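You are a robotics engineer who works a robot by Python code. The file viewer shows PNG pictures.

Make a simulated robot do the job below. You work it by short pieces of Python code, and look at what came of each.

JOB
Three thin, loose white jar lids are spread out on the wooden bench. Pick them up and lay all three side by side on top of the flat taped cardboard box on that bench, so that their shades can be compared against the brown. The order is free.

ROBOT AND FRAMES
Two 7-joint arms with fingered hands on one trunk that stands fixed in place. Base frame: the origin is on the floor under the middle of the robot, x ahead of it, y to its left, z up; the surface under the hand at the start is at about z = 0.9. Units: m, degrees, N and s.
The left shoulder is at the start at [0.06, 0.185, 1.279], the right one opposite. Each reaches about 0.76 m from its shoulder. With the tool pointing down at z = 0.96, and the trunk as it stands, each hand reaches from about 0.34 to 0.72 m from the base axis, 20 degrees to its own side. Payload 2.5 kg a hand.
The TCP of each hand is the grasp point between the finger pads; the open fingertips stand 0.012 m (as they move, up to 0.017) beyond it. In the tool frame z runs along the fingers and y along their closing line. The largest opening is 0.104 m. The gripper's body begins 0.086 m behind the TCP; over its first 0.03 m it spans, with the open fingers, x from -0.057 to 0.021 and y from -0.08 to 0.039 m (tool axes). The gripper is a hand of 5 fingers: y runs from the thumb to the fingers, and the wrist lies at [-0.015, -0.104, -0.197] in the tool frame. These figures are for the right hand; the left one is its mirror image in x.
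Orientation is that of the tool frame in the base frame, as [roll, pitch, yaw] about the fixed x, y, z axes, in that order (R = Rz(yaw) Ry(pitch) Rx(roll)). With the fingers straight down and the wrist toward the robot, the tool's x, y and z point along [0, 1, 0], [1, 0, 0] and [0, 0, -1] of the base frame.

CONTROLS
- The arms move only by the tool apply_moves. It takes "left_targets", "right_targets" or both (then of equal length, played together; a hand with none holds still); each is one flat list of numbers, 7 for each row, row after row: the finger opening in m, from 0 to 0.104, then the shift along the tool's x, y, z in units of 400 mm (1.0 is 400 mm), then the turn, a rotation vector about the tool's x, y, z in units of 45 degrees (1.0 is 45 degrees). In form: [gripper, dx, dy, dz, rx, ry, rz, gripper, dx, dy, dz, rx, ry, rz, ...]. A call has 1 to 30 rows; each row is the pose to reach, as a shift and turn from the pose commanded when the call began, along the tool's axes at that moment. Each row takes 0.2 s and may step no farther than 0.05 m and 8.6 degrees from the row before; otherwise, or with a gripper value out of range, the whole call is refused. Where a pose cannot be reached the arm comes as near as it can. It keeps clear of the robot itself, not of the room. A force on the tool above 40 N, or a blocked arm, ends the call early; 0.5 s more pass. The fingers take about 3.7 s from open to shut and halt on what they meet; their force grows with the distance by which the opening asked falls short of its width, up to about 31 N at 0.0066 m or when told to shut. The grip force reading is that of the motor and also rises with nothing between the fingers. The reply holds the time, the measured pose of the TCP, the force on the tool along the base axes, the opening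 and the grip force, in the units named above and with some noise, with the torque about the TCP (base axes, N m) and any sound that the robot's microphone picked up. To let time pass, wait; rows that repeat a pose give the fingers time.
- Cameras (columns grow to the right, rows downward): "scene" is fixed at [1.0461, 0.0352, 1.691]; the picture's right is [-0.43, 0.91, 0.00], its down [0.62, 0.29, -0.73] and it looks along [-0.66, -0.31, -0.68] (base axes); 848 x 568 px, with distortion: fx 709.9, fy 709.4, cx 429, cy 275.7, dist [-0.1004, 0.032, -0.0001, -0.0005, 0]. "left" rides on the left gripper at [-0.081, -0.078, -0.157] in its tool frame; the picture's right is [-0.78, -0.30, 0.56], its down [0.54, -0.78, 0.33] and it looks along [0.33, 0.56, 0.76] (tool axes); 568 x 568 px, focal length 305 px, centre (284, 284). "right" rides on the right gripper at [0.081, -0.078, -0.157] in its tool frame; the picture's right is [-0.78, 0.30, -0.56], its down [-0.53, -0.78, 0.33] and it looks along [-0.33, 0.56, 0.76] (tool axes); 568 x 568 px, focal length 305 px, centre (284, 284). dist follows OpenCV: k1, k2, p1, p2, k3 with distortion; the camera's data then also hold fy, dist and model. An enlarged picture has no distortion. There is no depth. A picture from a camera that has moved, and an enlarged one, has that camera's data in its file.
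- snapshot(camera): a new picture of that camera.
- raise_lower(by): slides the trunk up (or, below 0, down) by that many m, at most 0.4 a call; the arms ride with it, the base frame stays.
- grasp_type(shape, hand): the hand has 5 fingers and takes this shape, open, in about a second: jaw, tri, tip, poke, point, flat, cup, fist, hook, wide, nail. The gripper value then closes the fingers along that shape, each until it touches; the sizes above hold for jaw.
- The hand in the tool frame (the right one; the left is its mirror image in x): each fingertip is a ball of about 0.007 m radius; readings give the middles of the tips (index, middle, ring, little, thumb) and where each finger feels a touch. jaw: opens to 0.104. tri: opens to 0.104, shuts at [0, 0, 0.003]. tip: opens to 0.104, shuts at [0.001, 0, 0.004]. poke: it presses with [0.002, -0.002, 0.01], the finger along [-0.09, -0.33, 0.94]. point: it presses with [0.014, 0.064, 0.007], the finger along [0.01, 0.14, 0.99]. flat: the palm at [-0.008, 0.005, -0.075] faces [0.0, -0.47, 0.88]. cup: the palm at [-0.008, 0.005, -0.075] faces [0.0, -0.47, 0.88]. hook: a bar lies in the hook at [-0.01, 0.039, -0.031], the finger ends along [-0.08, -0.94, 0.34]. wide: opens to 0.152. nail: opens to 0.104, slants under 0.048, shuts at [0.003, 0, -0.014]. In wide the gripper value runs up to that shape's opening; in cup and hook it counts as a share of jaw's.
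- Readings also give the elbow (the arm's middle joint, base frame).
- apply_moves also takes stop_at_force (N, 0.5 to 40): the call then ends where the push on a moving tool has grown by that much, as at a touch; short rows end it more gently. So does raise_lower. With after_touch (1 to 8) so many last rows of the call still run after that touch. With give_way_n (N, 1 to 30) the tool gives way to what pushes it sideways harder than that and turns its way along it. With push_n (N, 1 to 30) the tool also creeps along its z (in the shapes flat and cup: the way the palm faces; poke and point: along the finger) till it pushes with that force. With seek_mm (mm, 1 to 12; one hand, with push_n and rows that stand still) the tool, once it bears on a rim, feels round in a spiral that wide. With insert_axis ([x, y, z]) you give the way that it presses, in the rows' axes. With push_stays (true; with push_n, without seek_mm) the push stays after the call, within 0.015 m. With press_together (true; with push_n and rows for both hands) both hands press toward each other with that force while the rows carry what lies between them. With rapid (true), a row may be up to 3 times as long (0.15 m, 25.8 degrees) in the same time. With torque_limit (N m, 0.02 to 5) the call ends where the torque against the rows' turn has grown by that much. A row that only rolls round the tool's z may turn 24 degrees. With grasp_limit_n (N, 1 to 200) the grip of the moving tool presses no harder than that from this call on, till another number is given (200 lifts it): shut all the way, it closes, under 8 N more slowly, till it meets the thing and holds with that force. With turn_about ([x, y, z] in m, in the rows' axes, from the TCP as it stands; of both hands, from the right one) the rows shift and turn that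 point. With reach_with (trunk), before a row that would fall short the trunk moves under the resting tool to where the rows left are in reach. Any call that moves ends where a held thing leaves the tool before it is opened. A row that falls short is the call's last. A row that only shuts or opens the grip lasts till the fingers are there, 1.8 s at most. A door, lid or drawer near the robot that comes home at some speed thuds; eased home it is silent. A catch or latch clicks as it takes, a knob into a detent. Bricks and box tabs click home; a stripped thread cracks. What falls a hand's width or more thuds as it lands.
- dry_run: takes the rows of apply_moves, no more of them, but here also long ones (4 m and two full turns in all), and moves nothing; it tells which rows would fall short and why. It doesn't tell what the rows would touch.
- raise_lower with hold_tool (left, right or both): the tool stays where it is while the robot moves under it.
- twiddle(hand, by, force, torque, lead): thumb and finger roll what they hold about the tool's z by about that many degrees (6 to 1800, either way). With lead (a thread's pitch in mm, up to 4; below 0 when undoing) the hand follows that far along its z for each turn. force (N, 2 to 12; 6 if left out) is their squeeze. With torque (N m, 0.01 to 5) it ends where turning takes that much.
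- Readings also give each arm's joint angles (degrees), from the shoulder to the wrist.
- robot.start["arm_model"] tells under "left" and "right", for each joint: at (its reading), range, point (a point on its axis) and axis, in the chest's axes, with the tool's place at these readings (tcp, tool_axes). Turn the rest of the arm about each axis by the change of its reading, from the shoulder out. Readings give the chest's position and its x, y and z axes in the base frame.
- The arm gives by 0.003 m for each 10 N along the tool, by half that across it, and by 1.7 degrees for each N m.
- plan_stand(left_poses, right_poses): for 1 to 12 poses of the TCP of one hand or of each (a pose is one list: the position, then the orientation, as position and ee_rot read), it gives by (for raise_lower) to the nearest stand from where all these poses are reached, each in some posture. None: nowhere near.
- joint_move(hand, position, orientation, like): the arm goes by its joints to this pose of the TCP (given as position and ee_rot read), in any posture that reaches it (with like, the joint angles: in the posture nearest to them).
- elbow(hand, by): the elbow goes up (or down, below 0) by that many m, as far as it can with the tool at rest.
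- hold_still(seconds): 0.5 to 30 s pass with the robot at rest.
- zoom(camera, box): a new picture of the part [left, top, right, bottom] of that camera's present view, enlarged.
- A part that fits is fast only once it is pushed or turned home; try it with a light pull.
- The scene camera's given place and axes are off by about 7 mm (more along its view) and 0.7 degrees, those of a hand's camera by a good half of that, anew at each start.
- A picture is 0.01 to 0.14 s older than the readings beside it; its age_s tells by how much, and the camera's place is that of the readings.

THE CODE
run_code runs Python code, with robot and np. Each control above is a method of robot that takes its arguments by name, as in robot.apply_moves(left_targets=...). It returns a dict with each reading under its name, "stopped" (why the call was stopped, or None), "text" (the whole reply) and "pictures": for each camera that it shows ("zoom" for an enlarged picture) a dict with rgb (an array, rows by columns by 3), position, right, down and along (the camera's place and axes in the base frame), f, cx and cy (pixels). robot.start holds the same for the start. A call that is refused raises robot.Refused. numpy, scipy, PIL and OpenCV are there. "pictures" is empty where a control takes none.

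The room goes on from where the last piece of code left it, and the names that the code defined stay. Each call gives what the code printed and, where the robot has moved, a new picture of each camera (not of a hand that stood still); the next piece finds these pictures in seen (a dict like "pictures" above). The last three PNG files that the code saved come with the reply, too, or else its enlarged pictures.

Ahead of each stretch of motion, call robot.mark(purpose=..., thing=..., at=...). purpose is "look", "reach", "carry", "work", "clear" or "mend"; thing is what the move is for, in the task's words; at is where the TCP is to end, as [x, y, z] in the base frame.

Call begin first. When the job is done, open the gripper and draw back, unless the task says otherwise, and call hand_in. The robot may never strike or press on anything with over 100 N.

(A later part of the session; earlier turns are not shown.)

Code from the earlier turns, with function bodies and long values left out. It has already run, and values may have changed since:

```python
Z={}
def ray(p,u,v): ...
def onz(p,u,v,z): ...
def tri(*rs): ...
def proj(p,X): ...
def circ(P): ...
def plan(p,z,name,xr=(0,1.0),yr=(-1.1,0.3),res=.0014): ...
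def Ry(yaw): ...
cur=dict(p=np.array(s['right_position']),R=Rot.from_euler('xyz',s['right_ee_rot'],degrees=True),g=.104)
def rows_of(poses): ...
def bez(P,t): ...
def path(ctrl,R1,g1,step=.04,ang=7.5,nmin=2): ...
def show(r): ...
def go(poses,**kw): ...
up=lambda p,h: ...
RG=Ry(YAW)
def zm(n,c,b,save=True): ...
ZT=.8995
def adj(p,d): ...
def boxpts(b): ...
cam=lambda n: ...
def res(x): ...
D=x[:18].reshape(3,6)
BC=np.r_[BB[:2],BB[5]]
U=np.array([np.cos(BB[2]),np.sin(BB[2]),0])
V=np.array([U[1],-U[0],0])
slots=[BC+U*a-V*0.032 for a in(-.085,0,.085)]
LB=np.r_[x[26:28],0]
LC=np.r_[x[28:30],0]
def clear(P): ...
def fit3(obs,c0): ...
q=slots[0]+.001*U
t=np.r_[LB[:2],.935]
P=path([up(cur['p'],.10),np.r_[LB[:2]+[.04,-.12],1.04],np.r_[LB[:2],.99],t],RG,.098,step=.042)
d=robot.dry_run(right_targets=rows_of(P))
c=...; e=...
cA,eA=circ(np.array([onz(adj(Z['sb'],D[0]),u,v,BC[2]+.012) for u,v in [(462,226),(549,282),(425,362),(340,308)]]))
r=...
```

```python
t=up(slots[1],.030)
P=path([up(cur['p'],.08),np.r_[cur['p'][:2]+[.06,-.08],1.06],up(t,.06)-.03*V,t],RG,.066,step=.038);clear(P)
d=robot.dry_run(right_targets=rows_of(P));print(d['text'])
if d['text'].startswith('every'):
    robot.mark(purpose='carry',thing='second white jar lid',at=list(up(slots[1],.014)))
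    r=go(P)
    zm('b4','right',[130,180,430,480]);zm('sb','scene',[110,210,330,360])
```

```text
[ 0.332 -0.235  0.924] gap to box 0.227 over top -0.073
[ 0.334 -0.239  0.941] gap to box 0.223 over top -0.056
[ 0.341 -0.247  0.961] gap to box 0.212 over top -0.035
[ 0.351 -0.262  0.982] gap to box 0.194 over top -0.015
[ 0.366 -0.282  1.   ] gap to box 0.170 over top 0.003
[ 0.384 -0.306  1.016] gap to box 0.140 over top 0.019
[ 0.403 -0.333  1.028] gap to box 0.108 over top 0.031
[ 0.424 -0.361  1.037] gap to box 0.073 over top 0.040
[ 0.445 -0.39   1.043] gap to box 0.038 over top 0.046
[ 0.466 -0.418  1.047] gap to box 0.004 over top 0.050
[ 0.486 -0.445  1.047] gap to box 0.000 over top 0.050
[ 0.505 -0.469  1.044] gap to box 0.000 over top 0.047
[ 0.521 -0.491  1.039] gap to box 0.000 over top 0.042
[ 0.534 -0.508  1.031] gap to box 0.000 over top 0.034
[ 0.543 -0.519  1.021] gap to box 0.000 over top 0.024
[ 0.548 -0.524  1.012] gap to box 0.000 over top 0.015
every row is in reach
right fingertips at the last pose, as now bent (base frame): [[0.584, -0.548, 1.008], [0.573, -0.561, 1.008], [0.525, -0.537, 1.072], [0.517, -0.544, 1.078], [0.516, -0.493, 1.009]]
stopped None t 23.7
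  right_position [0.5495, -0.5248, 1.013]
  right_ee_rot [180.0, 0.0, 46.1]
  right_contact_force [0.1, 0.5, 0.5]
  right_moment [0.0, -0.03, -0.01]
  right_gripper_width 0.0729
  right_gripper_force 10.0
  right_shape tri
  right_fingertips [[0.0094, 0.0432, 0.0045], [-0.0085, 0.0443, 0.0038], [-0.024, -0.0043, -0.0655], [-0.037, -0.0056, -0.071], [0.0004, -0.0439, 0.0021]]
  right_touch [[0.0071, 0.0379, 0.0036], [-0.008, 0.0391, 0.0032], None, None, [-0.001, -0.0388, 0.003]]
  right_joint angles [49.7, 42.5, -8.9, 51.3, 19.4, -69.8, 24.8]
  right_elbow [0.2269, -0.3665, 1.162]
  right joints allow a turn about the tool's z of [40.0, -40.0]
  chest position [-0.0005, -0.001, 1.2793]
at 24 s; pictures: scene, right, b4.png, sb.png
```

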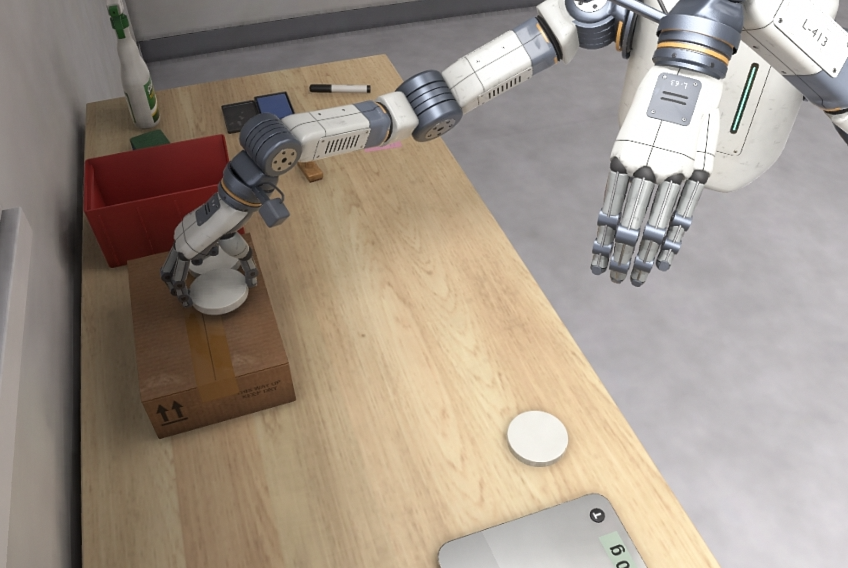

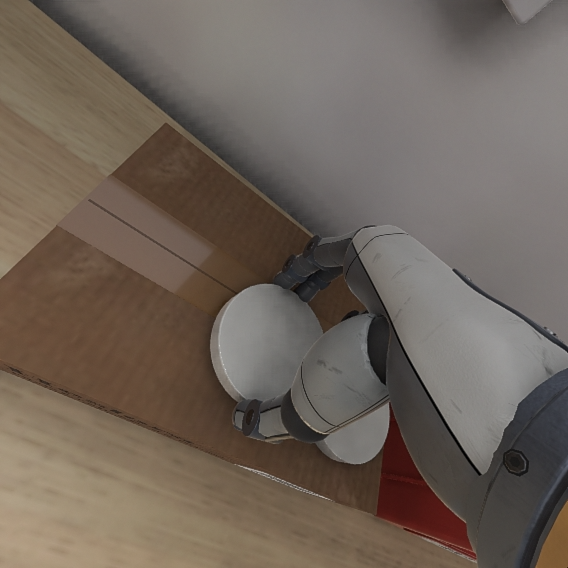

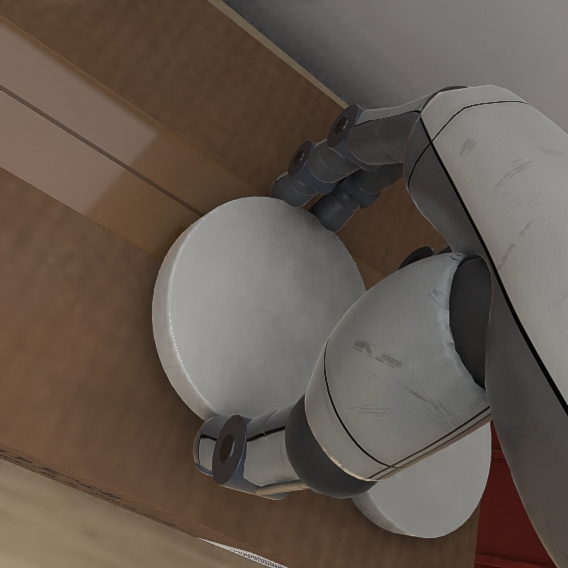

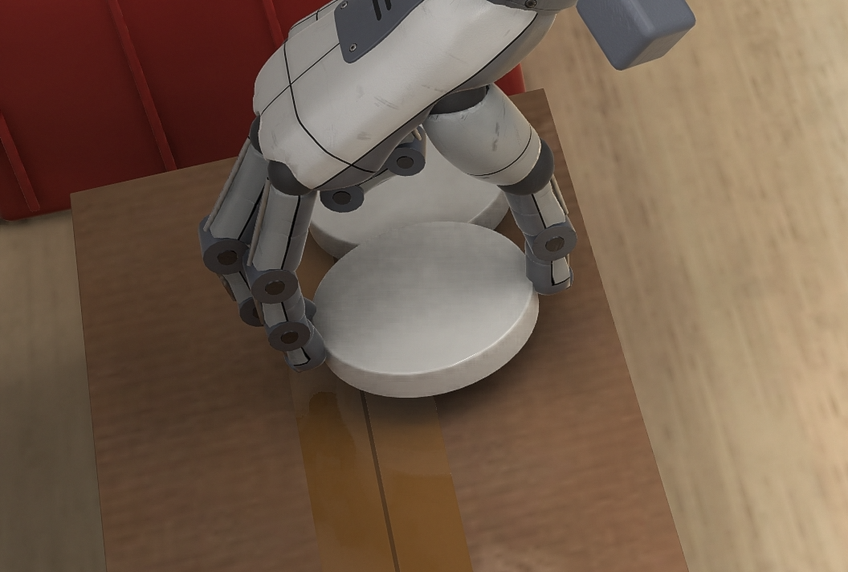

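```python
fit3([(adj(Z['b4'],D[1]),[(255,196),(168,305),(200,218),(335,233),(364,285),(193,390)]),(adj(Z['sb'],D[0]),[(440,221),(530,295),(400,373),(316,300),(480,348),(360,243)])],cur['p'])
q=slots[1]-.001*U
P=[(np.r_[q[:2],z],RG,.066) for z in np.r_[1.005,np.arange(1.000,.9905,-.0015)]]
r=go(P,stop_at_force=3)
zm('b4','right',[130,180,430,480]);zm('sb','scene',[110,210,330,360])
```

```text
[ 0.5505 -0.5245  1.0129] uv 0.0012012964979737442 -0.02990820443516742 tilt -0.03592776847448406 1.201505107090058 0.001045626701983507
stopped stopped in row 7 (right hand): the force on the tool changed by as much as was asked; the commanded pose now lies on the row's line, as far along as the tool got t 25.8
  right_position [0.5467, -0.5258, 0.997]
  right_ee_rot [179.9, 0.0, 45.9]
  right_contact_force [-0.9, 1.0, 1.3]
  right_moment [-0.02, -0.01, 0.02]
  right_gripper_width 0.0724
  right_gripper_force 9.5
  right_shape tri
  right_fingertips [[0.0079, 0.0436, 0.0041], [-0.009, 0.0432, 0.0034], [-0.024, -0.0043, -0.0655], [-0.037, -0.0056, -0.071], [0.0012, -0.0454, 0.0035]]
  right_touch [[0.0061, 0.0378, 0.0047], [-0.0085, 0.0389, 0.0029], None, None, [-0.0003, -0.0383, 0.0023]]
  right_joint angles [47.9, 42.0, -8.6, 50.8, 19.3, -67.6, 25.3]
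  right_elbow [0.2228, -0.3641, 1.16]
  right joints allow a turn about the tool's z of [40.0, -40.0]
  chest position [-0.0007, -0.0009, 1.2793]
at 26 s; pictures: scene, right, b4.png, sb.png
```

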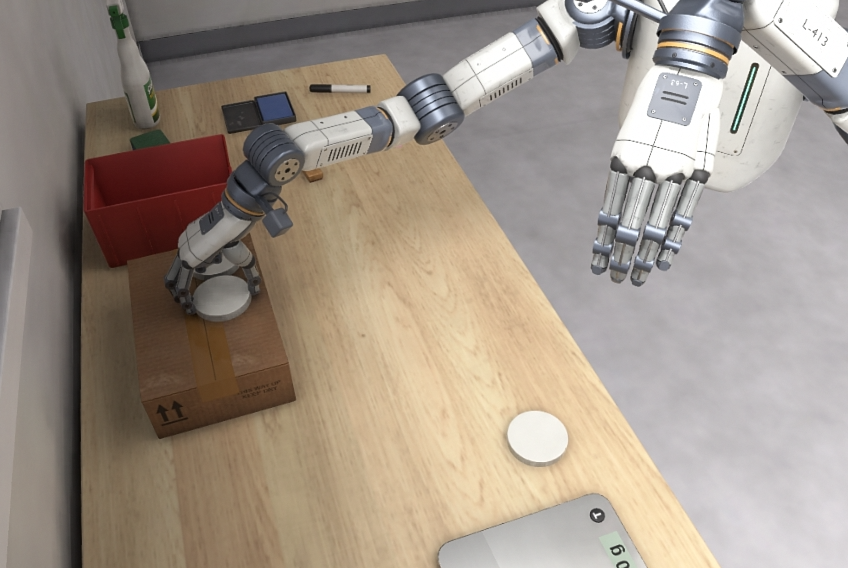

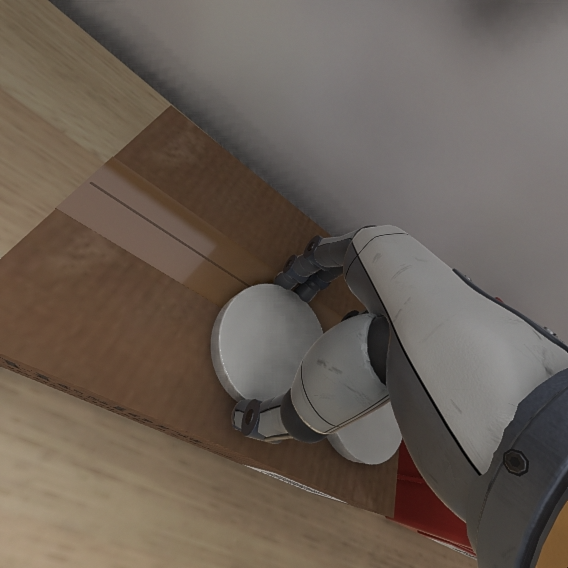

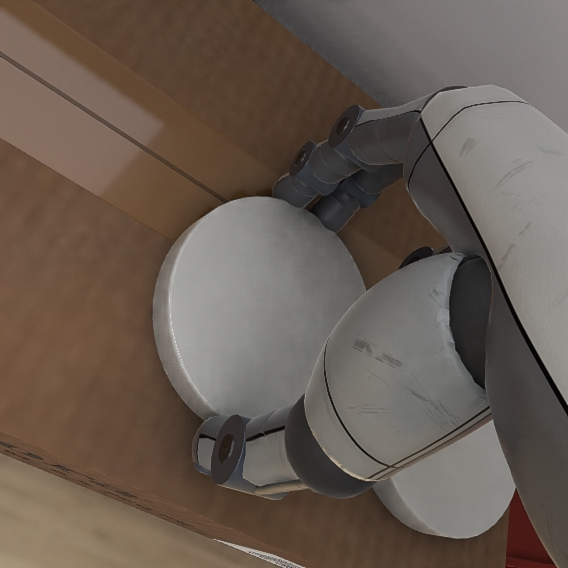

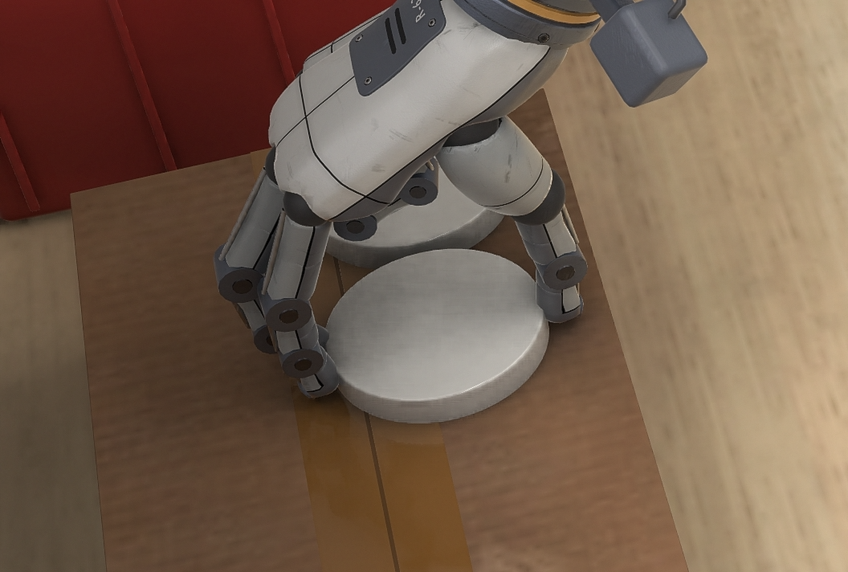

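```python
cur['R']=RG;cur['p']=np.r_[q[:2],.9967]
robot.mark(purpose='clear',thing='second white jar lid',at=list(cur['p']))
r=go([(cur['p'],RG,.094)])
t=np.r_[LC[:2],.935]
P=path([up(cur['p'],.10),np.r_[LC[:2]+[.0,-.16],1.02],np.r_[LC[:2],.985],t],RG,.098,step=.044);clear(P)
d=robot.dry_run(right_targets=rows_of(P));print(d['text'])
if d['text'].startswith('every') and r['right_gripper_width']>.088:
    robot.mark(purpose='reach',thing='third white jar lid',at=[*LC[:2],.913])
    r=go(P)
    zm('c1','right',[170,250,380,460]);zm('sb','scene',[110,210,330,360]);zm('sc2','scene',[460,360,620,480])
```

```text
stopped None t 27.1
  right_position [0.5466, -0.5258, 0.9965]
  right_ee_rot [179.9, 0.0, 45.9]
  right_contact_force [0.3, 0.1, -0.6]
  right_mean force [-0.06, 0.15, 0.37]
  right_moment [-0.03, -0.02, 0.0]
  right_gripper_width 0.0934
  right_gripper_force 0.1
  right_shape tri
  right_fingertips [[0.0083, 0.054, 0.0043], [-0.009, 0.0536, 0.0044], [-0.0252, -0.0078, -0.0571], [-0.0377, -0.0073, -0.0648], [0.0, -0.0554, 0.0031]]
  right_joint angles [47.9, 42.0, -8.6, 50.7, 19.2, -67.6, 25.3]
  right_elbow [0.2212, -0.3641, 1.1607]
  right joints allow a turn about the tool's z of [40.0, -40.0]
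  chest position [-0.0006, -0.001, 1.2793]
[ 0.547 -0.522  1.01 ] gap to box 0.000 over top 0.013
[ 0.546 -0.509  1.026] gap to box 0.000 over top 0.029
[ 0.543 -0.485  1.037] gap to box 0.000 over top 0.040
[ 0.54  -0.453  1.042] gap to box 0.000 over top 0.045
[ 0.537 -0.416  1.043] gap to box 0.000 over top 0.046
[ 0.533 -0.377  1.04 ] gap to box 0.000 over top 0.044
[ 0.53  -0.335  1.035] gap to box 0.014 over top 0.039
[ 0.527 -0.293  1.029] gap to box 0.046 over top 0.032
[ 0.524 -0.251  1.02 ] gap to box 0.077 over top 0.023
[ 0.521 -0.21   1.01 ] gap to box 0.111 over top 0.013
[ 0.519 -0.172  0.999] gap to box 0.147 over top 0.003
[ 0.517 -0.137  0.988] gap to box 0.180 over top -0.009
[ 0.516 -0.107  0.976] gap to box 0.209 over top -0.021
[ 0.515 -0.084  0.962] gap to box 0.232 over top -0.035
[ 0.515 -0.069  0.948] gap to box 0.246 over top -0.049
[ 0.515 -0.065  0.935] gap to box 0.250 over top -0.062
every row is in reach
right fingertips at the last pose, as now bent (base frame): [[0.559, -0.096, 0.931], [0.547, -0.109, 0.931], [0.491, -0.077, 0.992], [0.483, -0.086, 1.0], [0.475, -0.026, 0.932]]
stopped None t 30.8
  right_position [0.5145, -0.0643, 0.9327]
  right_ee_rot [179.7, 0.1, 46.2]
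  right_contact_force [-0.1, -0.4, 0.5]
  right_moment [0.0, 0.01, 0.02]
  right_gripper_width 0.0961
  right_gripper_force 0.1
  right_shape tri
  right_fingertips [[0.0092, 0.0559, 0.0045], [-0.0088, 0.0565, 0.0041], [-0.0247, -0.007, -0.0552], [-0.037, -0.0073, -0.0619], [0.0001, -0.0566, 0.0018]]
  right_joint angles [36.7, -1.3, -40.5, 77.7, -14.7, -100.6, 76.6]
  right_elbow [0.2331, -0.1654, 1.0718]
  right joints allow a turn about the tool's z of [40.0, -150.0]
  chest position [-0.0006, -0.001, 1.2796]
at 31 s; pictures: scene, right, c1.png, sb.png, sc2.png
```

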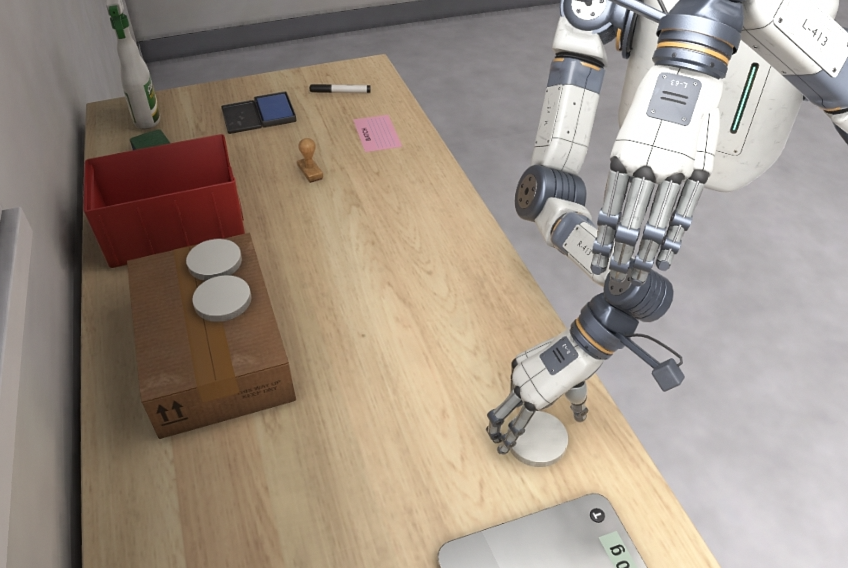

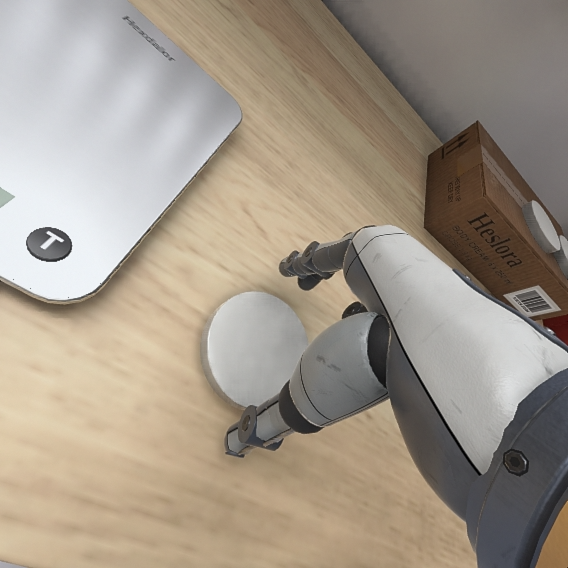

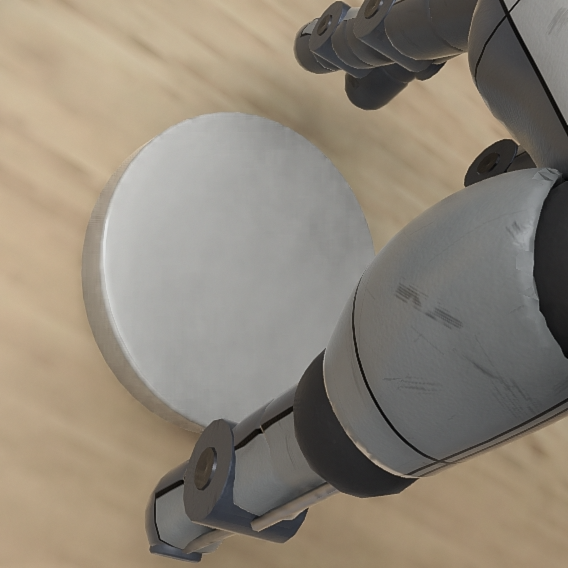

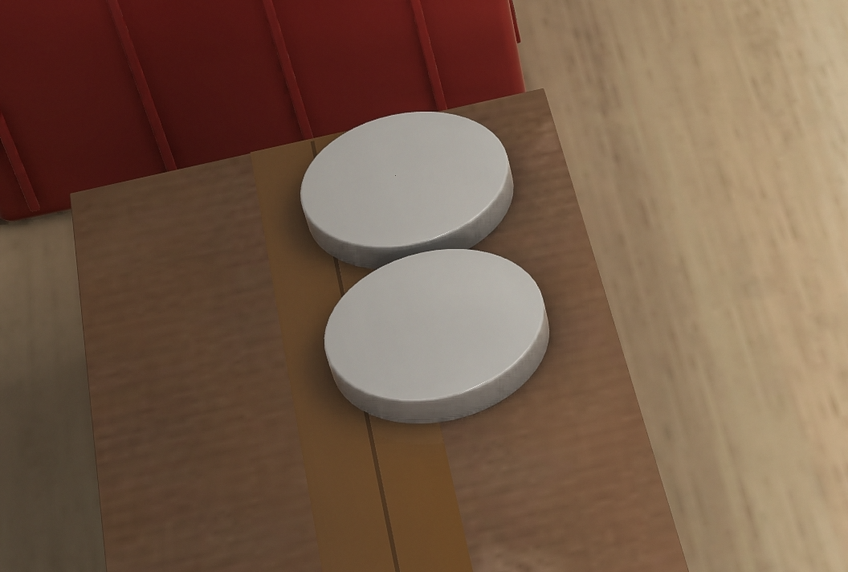

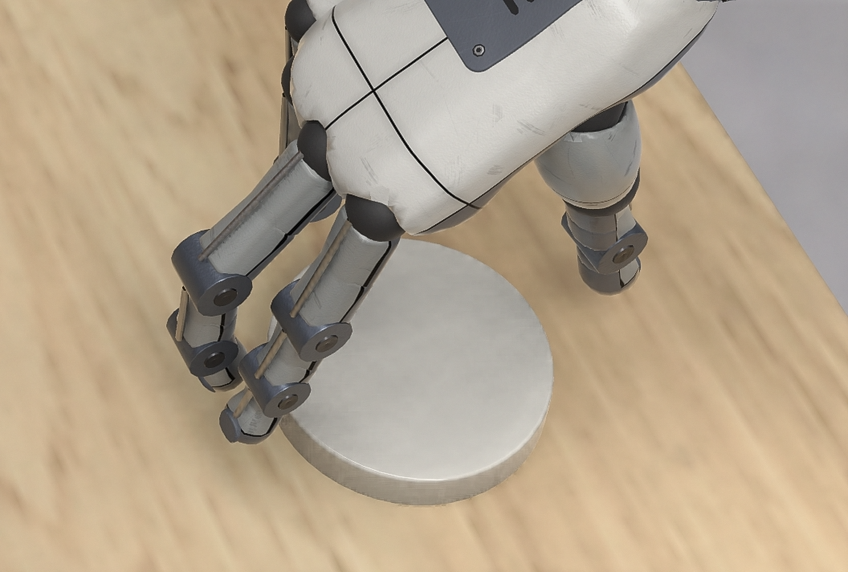

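```python
print(Z['c1']['position'])
c,e=circ(np.array([onz(adj(Z['c1'],D[1]),u,v,ZT+.012) for u,v in [(227,112),(102,260),(147,145),(332,163),(372,240),(137,370),(200,422)]]));print(c,e)
cB,eB=circ(np.array([onz(adj(Z['sb'],D[0]),u,v,BC[2]+.012) for u,v in [(455,249),(545,312),(410,401),(324,343)]]));print(cB,eB,(np.r_[cB[:2],0]-BC)@U,(np.r_[cB[:2],0]-BC)@V)
if np.linalg.norm(c[:2]-LC[:2])<.004:
    g=np.r_[(c[:2]+LC[:2])/2,.9133]+.001*V+.0005*U
    robot.mark(purpose='reach',thing='third white jar lid',at=list(g))
    r=go([(up(g,.012),RG,.098),(up(g,.004),RG,.094),(g,RG,.090),(g,RG,.066)],grasp_limit_n=10)
    zm('c2','right',[180,250,390,460]);zm('sc2','scene',[460,360,620,480])
```

```text
[0.5145 0.0484 1.0888]
[ 0.5152 -0.0652  0.0389] 0.00012228962830607842
[ 0.5472 -0.5266  0.0397] 0.00017811241008203887 -0.0025656202276158474 -0.030816684355775736
stopped None t 32.7
  right_position [0.5152, -0.0646, 0.911]
  right_ee_rot [179.9, 0.0, 46.0]
  right_contact_force [-0.1, -0.1, 1.0]
  right_moment [0.01, 0.01, 0.04]
  right_gripper_width 0.0749
  right_gripper_force 9.7
  right_shape tri
  right_fingertips [[0.0081, 0.0432, 0.004], [-0.0087, 0.0445, 0.0034], [-0.0249, -0.0069, -0.061], [-0.0364, -0.0088, -0.0661], [0.0002, -0.0425, 0.0033]]
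  right_touch [[0.0072, 0.0388, 0.0036], [-0.0084, 0.04, 0.0042], None, None, [-0.0002, -0.0387, 0.0028]]
  right_joint angles [36.3, -0.8, -42.0, 74.4, -13.9, -97.2, 78.9]
  right_elbow [0.2331, -0.1684, 1.071]
  right joints allow a turn about the tool's z of [30.0, -150.0]
  chest position [-0.0007, -0.001, 1.2795]
at 33 s; pictures: scene, right, c2.png, sc2.png
```

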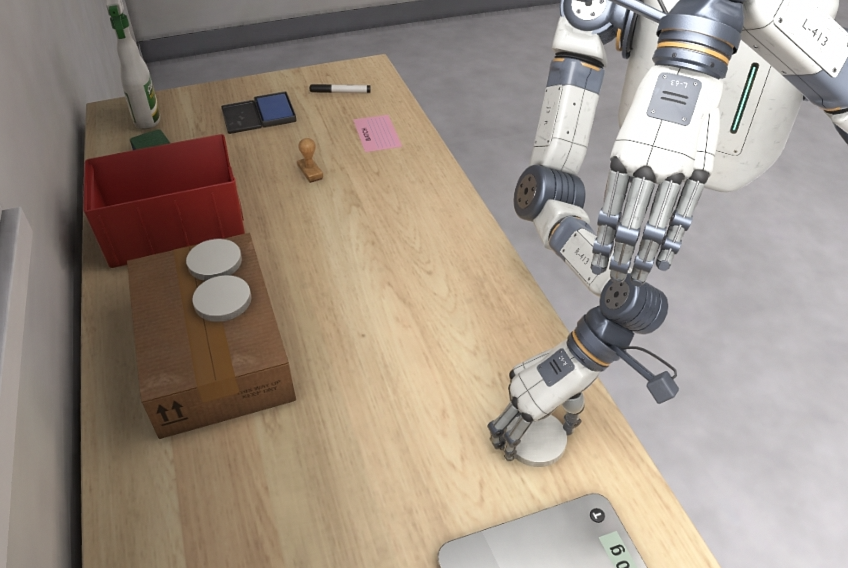

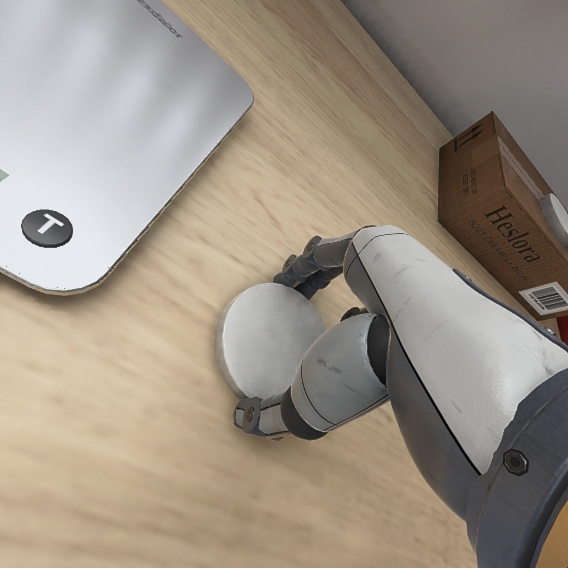

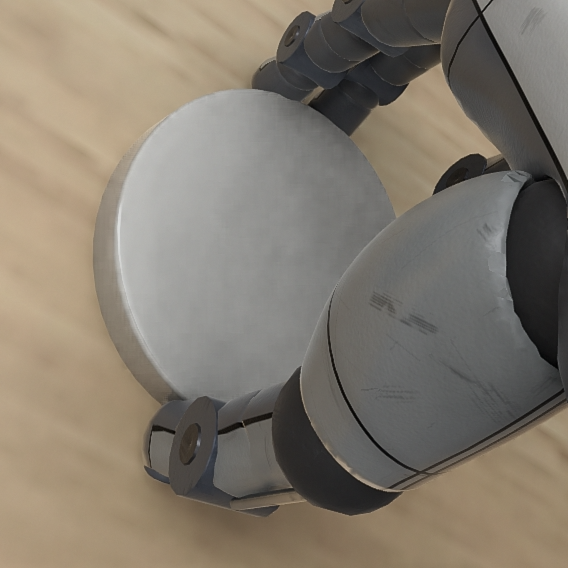

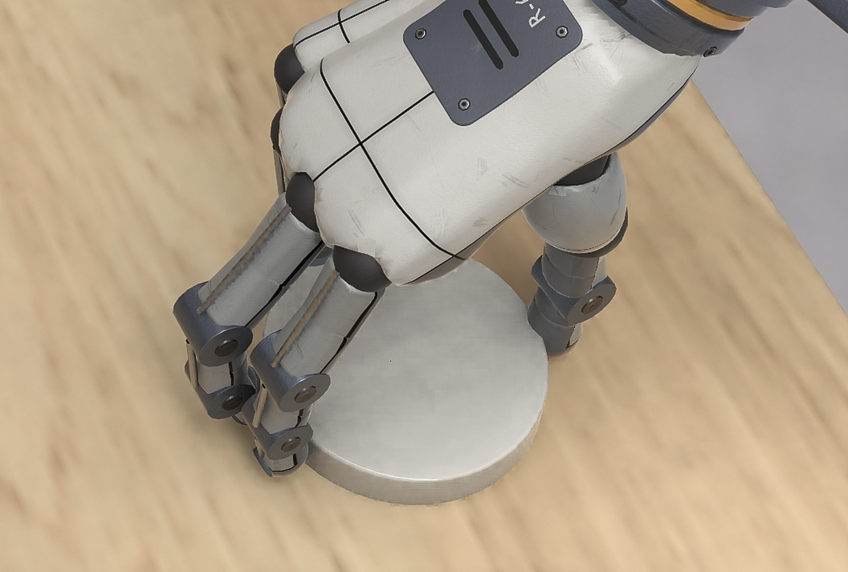

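```python
q=slots[2]-.001*U
t=up(q,.029)
P=path([up(cur['p'],.075),np.r_[cur['p'][:2]+[.02,-.12],1.06],up(t,.06)+[-.01,.03,0],t],RG,.066,step=.038);clear(P)
d=robot.dry_run(right_targets=rows_of(P));print(d['text'])
if d['text'].startswith('every'):
    robot.mark(purpose='carry',thing='third white jar lid',at=list(up(q,.013)))
    r=go(P)
    zm('c4','right',[130,180,430,480]);zm('sb','scene',[110,235,330,385])
```

```text
[ 0.516 -0.066  0.925] gap to box 0.248 over top -0.072
[ 0.517 -0.072  0.941] gap to box 0.243 over top -0.055
[ 0.52  -0.084  0.961] gap to box 0.230 over top -0.036
[ 0.523 -0.104  0.979] gap to box 0.210 over top -0.018
[ 0.528 -0.129  0.996] gap to box 0.185 over top -0.001
[ 0.534 -0.159  1.011] gap to box 0.154 over top 0.014
[ 0.541 -0.191  1.023] gap to box 0.121 over top 0.026
[ 0.549 -0.226  1.032] gap to box 0.085 over top 0.035
[ 0.557 -0.262  1.039] gap to box 0.049 over top 0.042
[ 0.565 -0.298  1.044] gap to box 0.015 over top 0.047
[ 0.573 -0.333  1.046] gap to box 0.000 over top 0.049
[ 0.581 -0.365  1.046] gap to box 0.000 over top 0.049
[ 0.588 -0.395  1.043] gap to box 0.000 over top 0.046
[ 0.595 -0.421  1.037] gap to box 0.000 over top 0.040
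[ 0.6   -0.442  1.029] gap to box 0.000 over top 0.033
[ 0.604 -0.456  1.02 ] gap to box 0.000 over top 0.023
[ 0.606 -0.463  1.011] gap to box 0.000 over top 0.014
every row is in reach
right fingertips at the last pose, as now bent (base frame): [[0.643, -0.486, 1.006], [0.631, -0.5, 1.007], [0.583, -0.476, 1.071], [0.575, -0.483, 1.077], [0.575, -0.433, 1.007]]
stopped None t 36.6
  right_position [0.6059, -0.4628, 1.0104]
  right_ee_rot [180.0, -0.2, 46.1]
  right_contact_force [0.2, -0.1, 0.2]
  right_moment [0.03, 0.01, 0.02]
  right_gripper_width 0.0748
  right_gripper_force 10.6
  right_shape tri
  right_fingertips [[0.0081, 0.0432, 0.004], [-0.009, 0.0443, 0.0041], [-0.0251, -0.0055, -0.0654], [-0.0367, -0.0045, -0.0709], [0.0002, -0.0425, 0.0033]]
  right_touch [[0.0068, 0.0391, 0.0031], [-0.0081, 0.0395, 0.0028], None, None, [0.0008, -0.0383, 0.0021]]
  right_joint angles [60.5, 31.5, -14.7, 39.4, 10.5, -67.0, 30.4]
  right_elbow [0.2716, -0.3232, 1.1833]
  right joints allow a turn about the tool's z of [20.0, -40.0]
  chest position [0.0003, 0.0002, 1.2801]
at 37 s; pictures: scene, right, c4.png, sb.png
```

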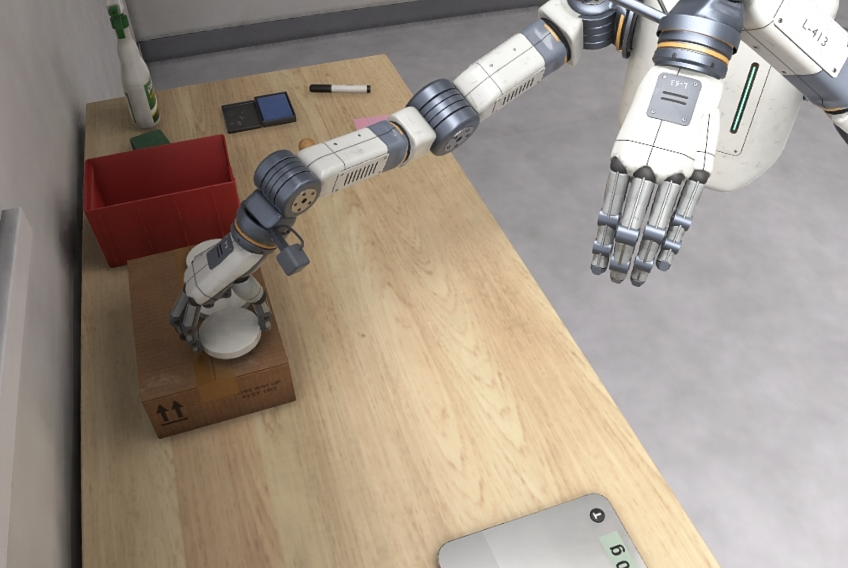

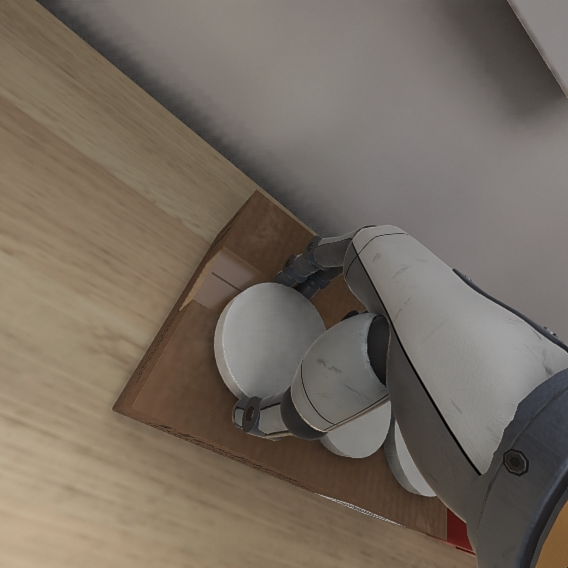

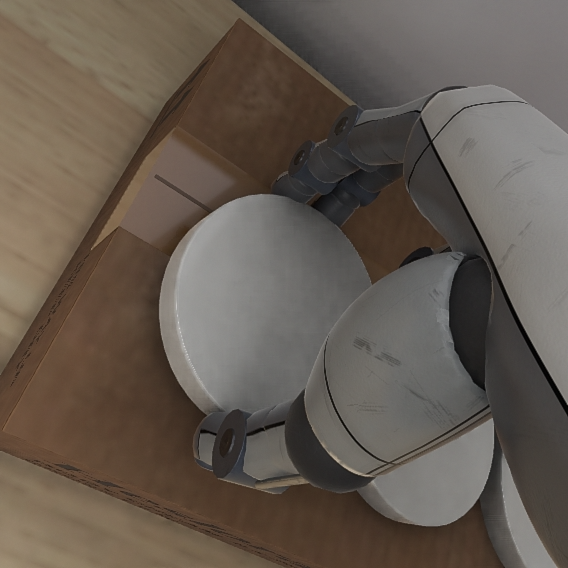

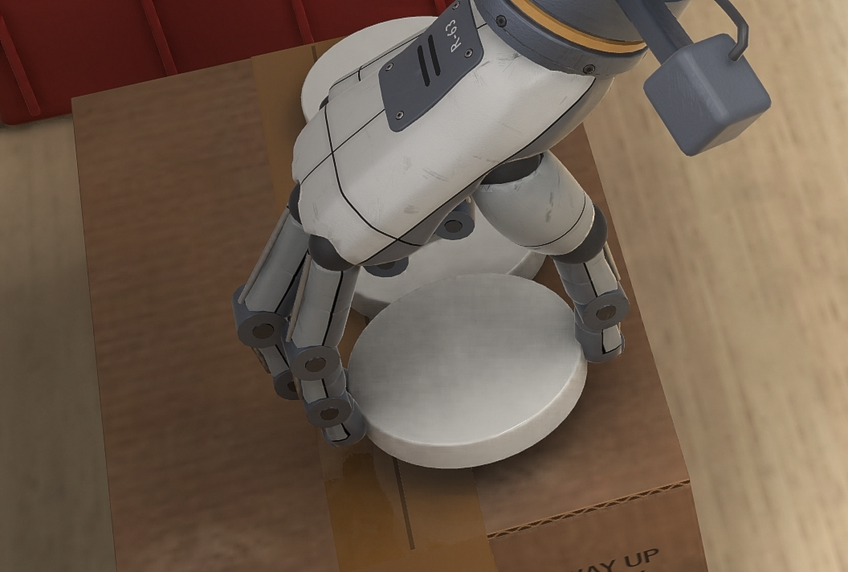

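```python
fit3([(adj(Z['c4'],D[1]),[(262,194),(176,305),(208,216),(340,230),(370,280),(200,385)]),(adj(Z['sb'],D[0]),[(485,273),(578,352),(445,444),(348,372),(528,413),(395,298)])],cur['p'])
P=[(np.r_[q[:2],z],RG,.066) for z in np.r_[1.004,np.arange(.999,.9885,-.0015)]]
r=go(P,stop_at_force=3)
zm('c4','right',[130,180,430,480]);zm('sb','scene',[110,235,330,385])
```

```text
[ 0.6046 -0.4656  1.0108] uv 0.0811259132264313 -0.031292822407937 tilt 0.36869665136801294 0.7337897319395246 0.0016713817417924673
stopped stopped in row 7 (right hand): the force on the tool changed by as much as was asked; the commanded pose now lies on the row's line, as far along as the tool got t 38.5
  right_position [0.6061, -0.4621, 0.9949]
  right_ee_rot [179.7, -0.1, 46.0]
  right_contact_force [-0.3, 0.7, 1.0]
  right_moment [0.0, -0.01, 0.0]
  right_gripper_width 0.0743
  right_gripper_force 9.8
  right_shape tri
  right_fingertips [[0.0081, 0.0432, 0.004], [-0.0093, 0.0452, 0.0047], [-0.0249, -0.004, -0.0647], [-0.0367, -0.0045, -0.0709], [-0.0008, -0.0428, 0.0027]]
  right_touch [[0.0072, 0.0387, 0.0028], [-0.0085, 0.0397, 0.0037], None, None, [-0.0009, -0.0382, 0.002]]
  right_joint angles [60.1, 30.7, -14.8, 36.6, 10.0, -64.1, 30.8]
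  right_elbow [0.2681, -0.3221, 1.1805]
  right joints allow a turn about the tool's z of [20.0, -40.0]
  chest position [0.0002, 0.0002, 1.2801]
at 38 s; pictures: scene, right, c4.png, sb.png
```

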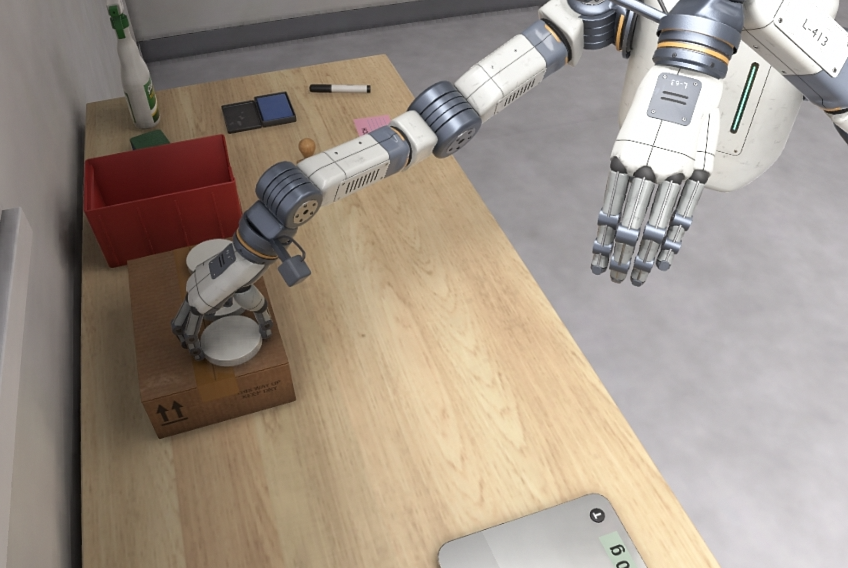

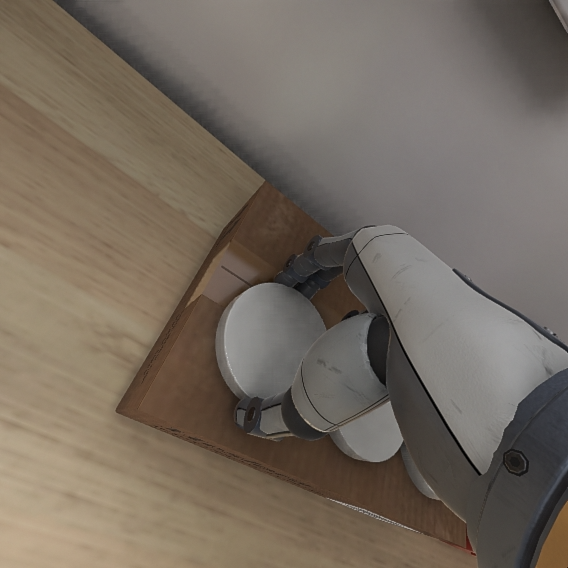

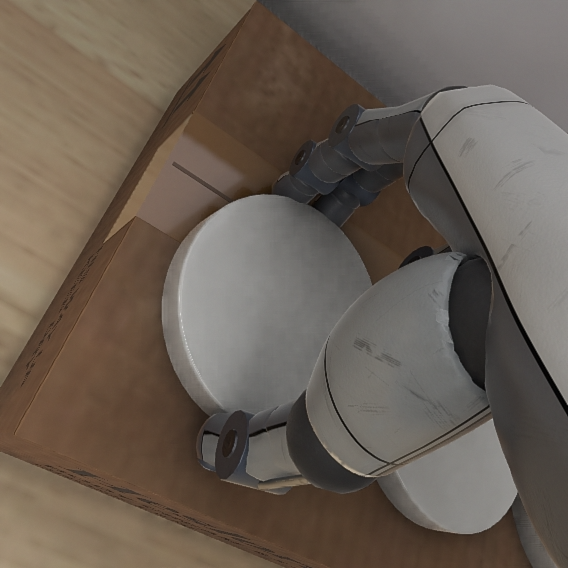

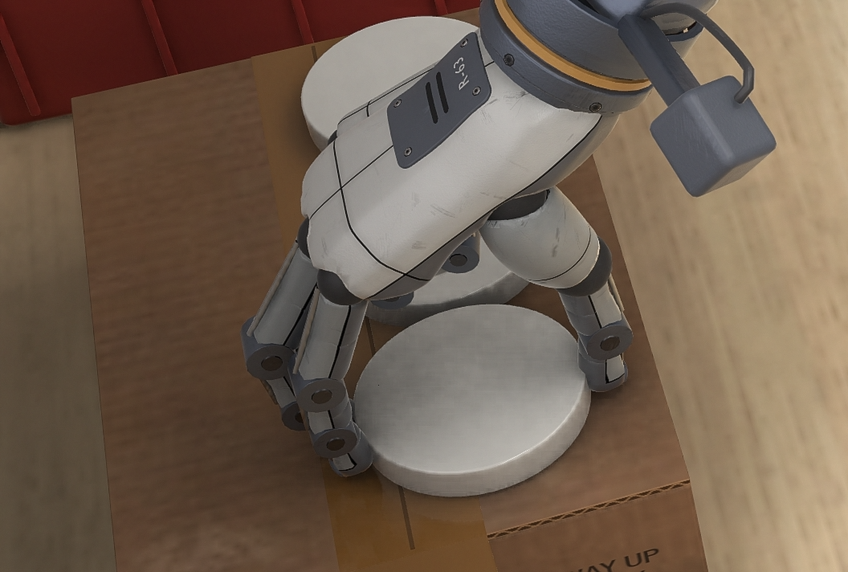

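```python
cur['R']=RG;cur['p']=np.r_[q[:2],.9949]
t=np.array([.44,-.36,1.10])
robot.mark(purpose='clear',thing='third white jar lid',at=list(t))
r=go([(cur['p'],RG,.094)])
P=path([up(cur['p'],.09),up(cur['p'],.10)+[-.06,.04,0],t],RG,.104,step=.04)
d=robot.dry_run(right_targets=rows_of(P));print(d['text'])
if d['text'].startswith('every') and r['right_gripper_width']>.088:
    r=go(P)
    zm('fin','scene',[90,215,390,445])
```

```text
stopped None t 39.8
  right_position [0.6061, -0.4622, 0.9947]
  right_ee_rot [179.8, -0.1, 46.0]
  right_contact_force [-0.4, 0.2, -0.7]
  right_mean force [0.06, -0.23, -0.06]
  right_moment [-0.03, -0.01, -0.02]
  right_gripper_width 0.0953
  right_gripper_force 0.1
  right_shape tri
  right_fingertips [[0.009, 0.0546, 0.0046], [-0.0089, 0.0554, 0.0038], [-0.0246, -0.0071, -0.0561], [-0.037, -0.0077, -0.0627], [-0.0005, -0.0548, 0.0034]]
  right_joint angles [60.2, 30.8, -14.8, 36.6, 10.0, -64.1, 30.8]
  right_elbow [0.2681, -0.3221, 1.1805]
  right joints allow a turn about the tool's z of [20.0, -40.0]
  chest position [0.0003, 0.0002, 1.2801]
every row is in reach
right fingertips at the last pose, as now bent (base frame): [[0.485, -0.391, 1.097], [0.473, -0.405, 1.097], [0.417, -0.373, 1.157], [0.408, -0.381, 1.164], [0.4, -0.322, 1.098]]
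stopped None t 42.1
  right_position [0.4391, -0.3605, 1.1031]
  right_ee_rot [179.7, -0.1, 46.0]
  right_contact_force [0.3, -0.3, -0.2]
  right_moment [0.01, 0.02, 0.0]
  right_gripper_width 0.1027
  right_gripper_force 0.0
  right_shape tri
  right_fingertips [[0.0077, 0.0547, 0.0038], [-0.0085, 0.0599, 0.0042], [-0.0243, -0.0072, -0.055], [-0.037, -0.0078, -0.0622], [0.0, -0.0591, 0.0014]]
  right_joint angles [30.7, 45.1, -3.0, 116.0, 22.5, -115.0, 49.2]
  right_elbow [0.1767, -0.3756, 1.1235]
  right joints allow a turn about the tool's z of [130.0, -150.0]
  chest position [0.0002, 0.0002, 1.2796]
at 42 s; pictures: scene, right, fin.png
```

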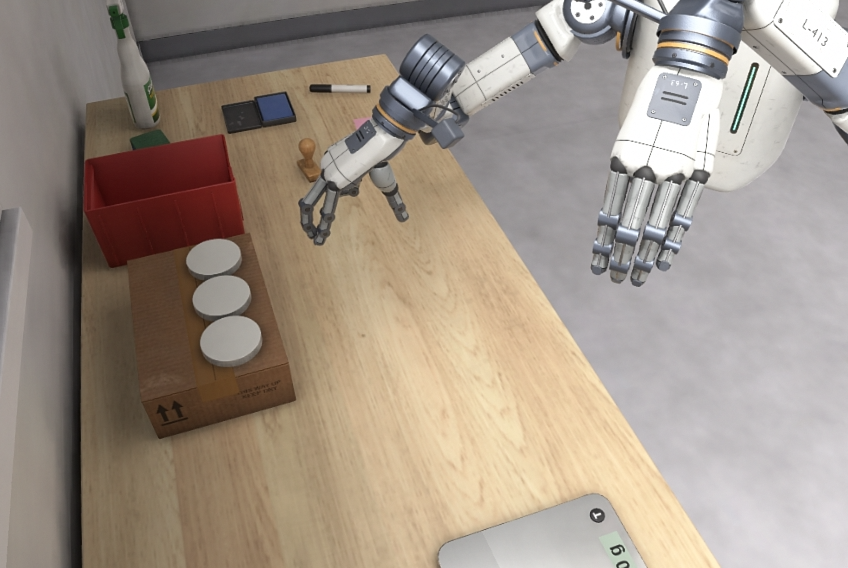

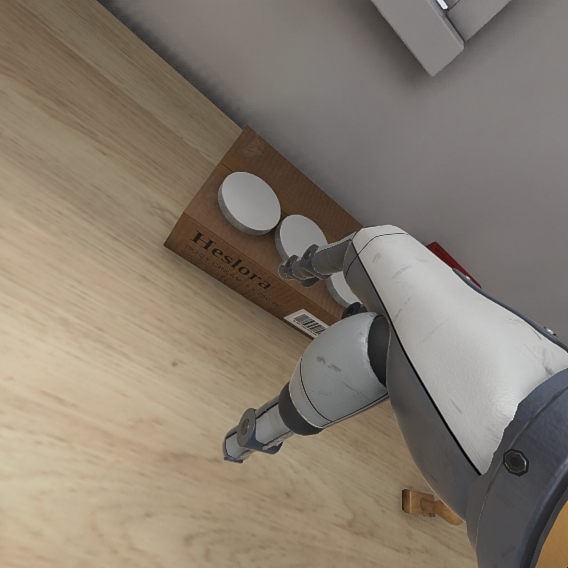

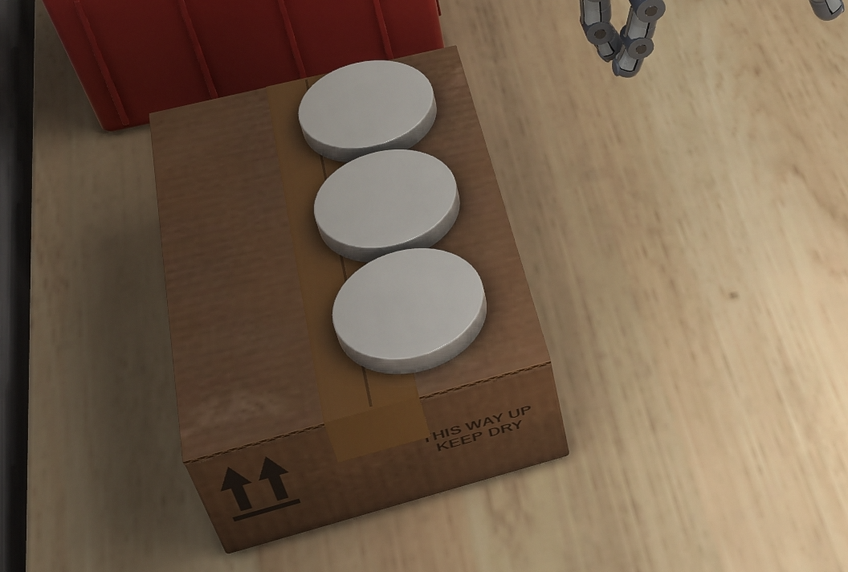

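Request:
hand_in()

```text
Handed in.
```

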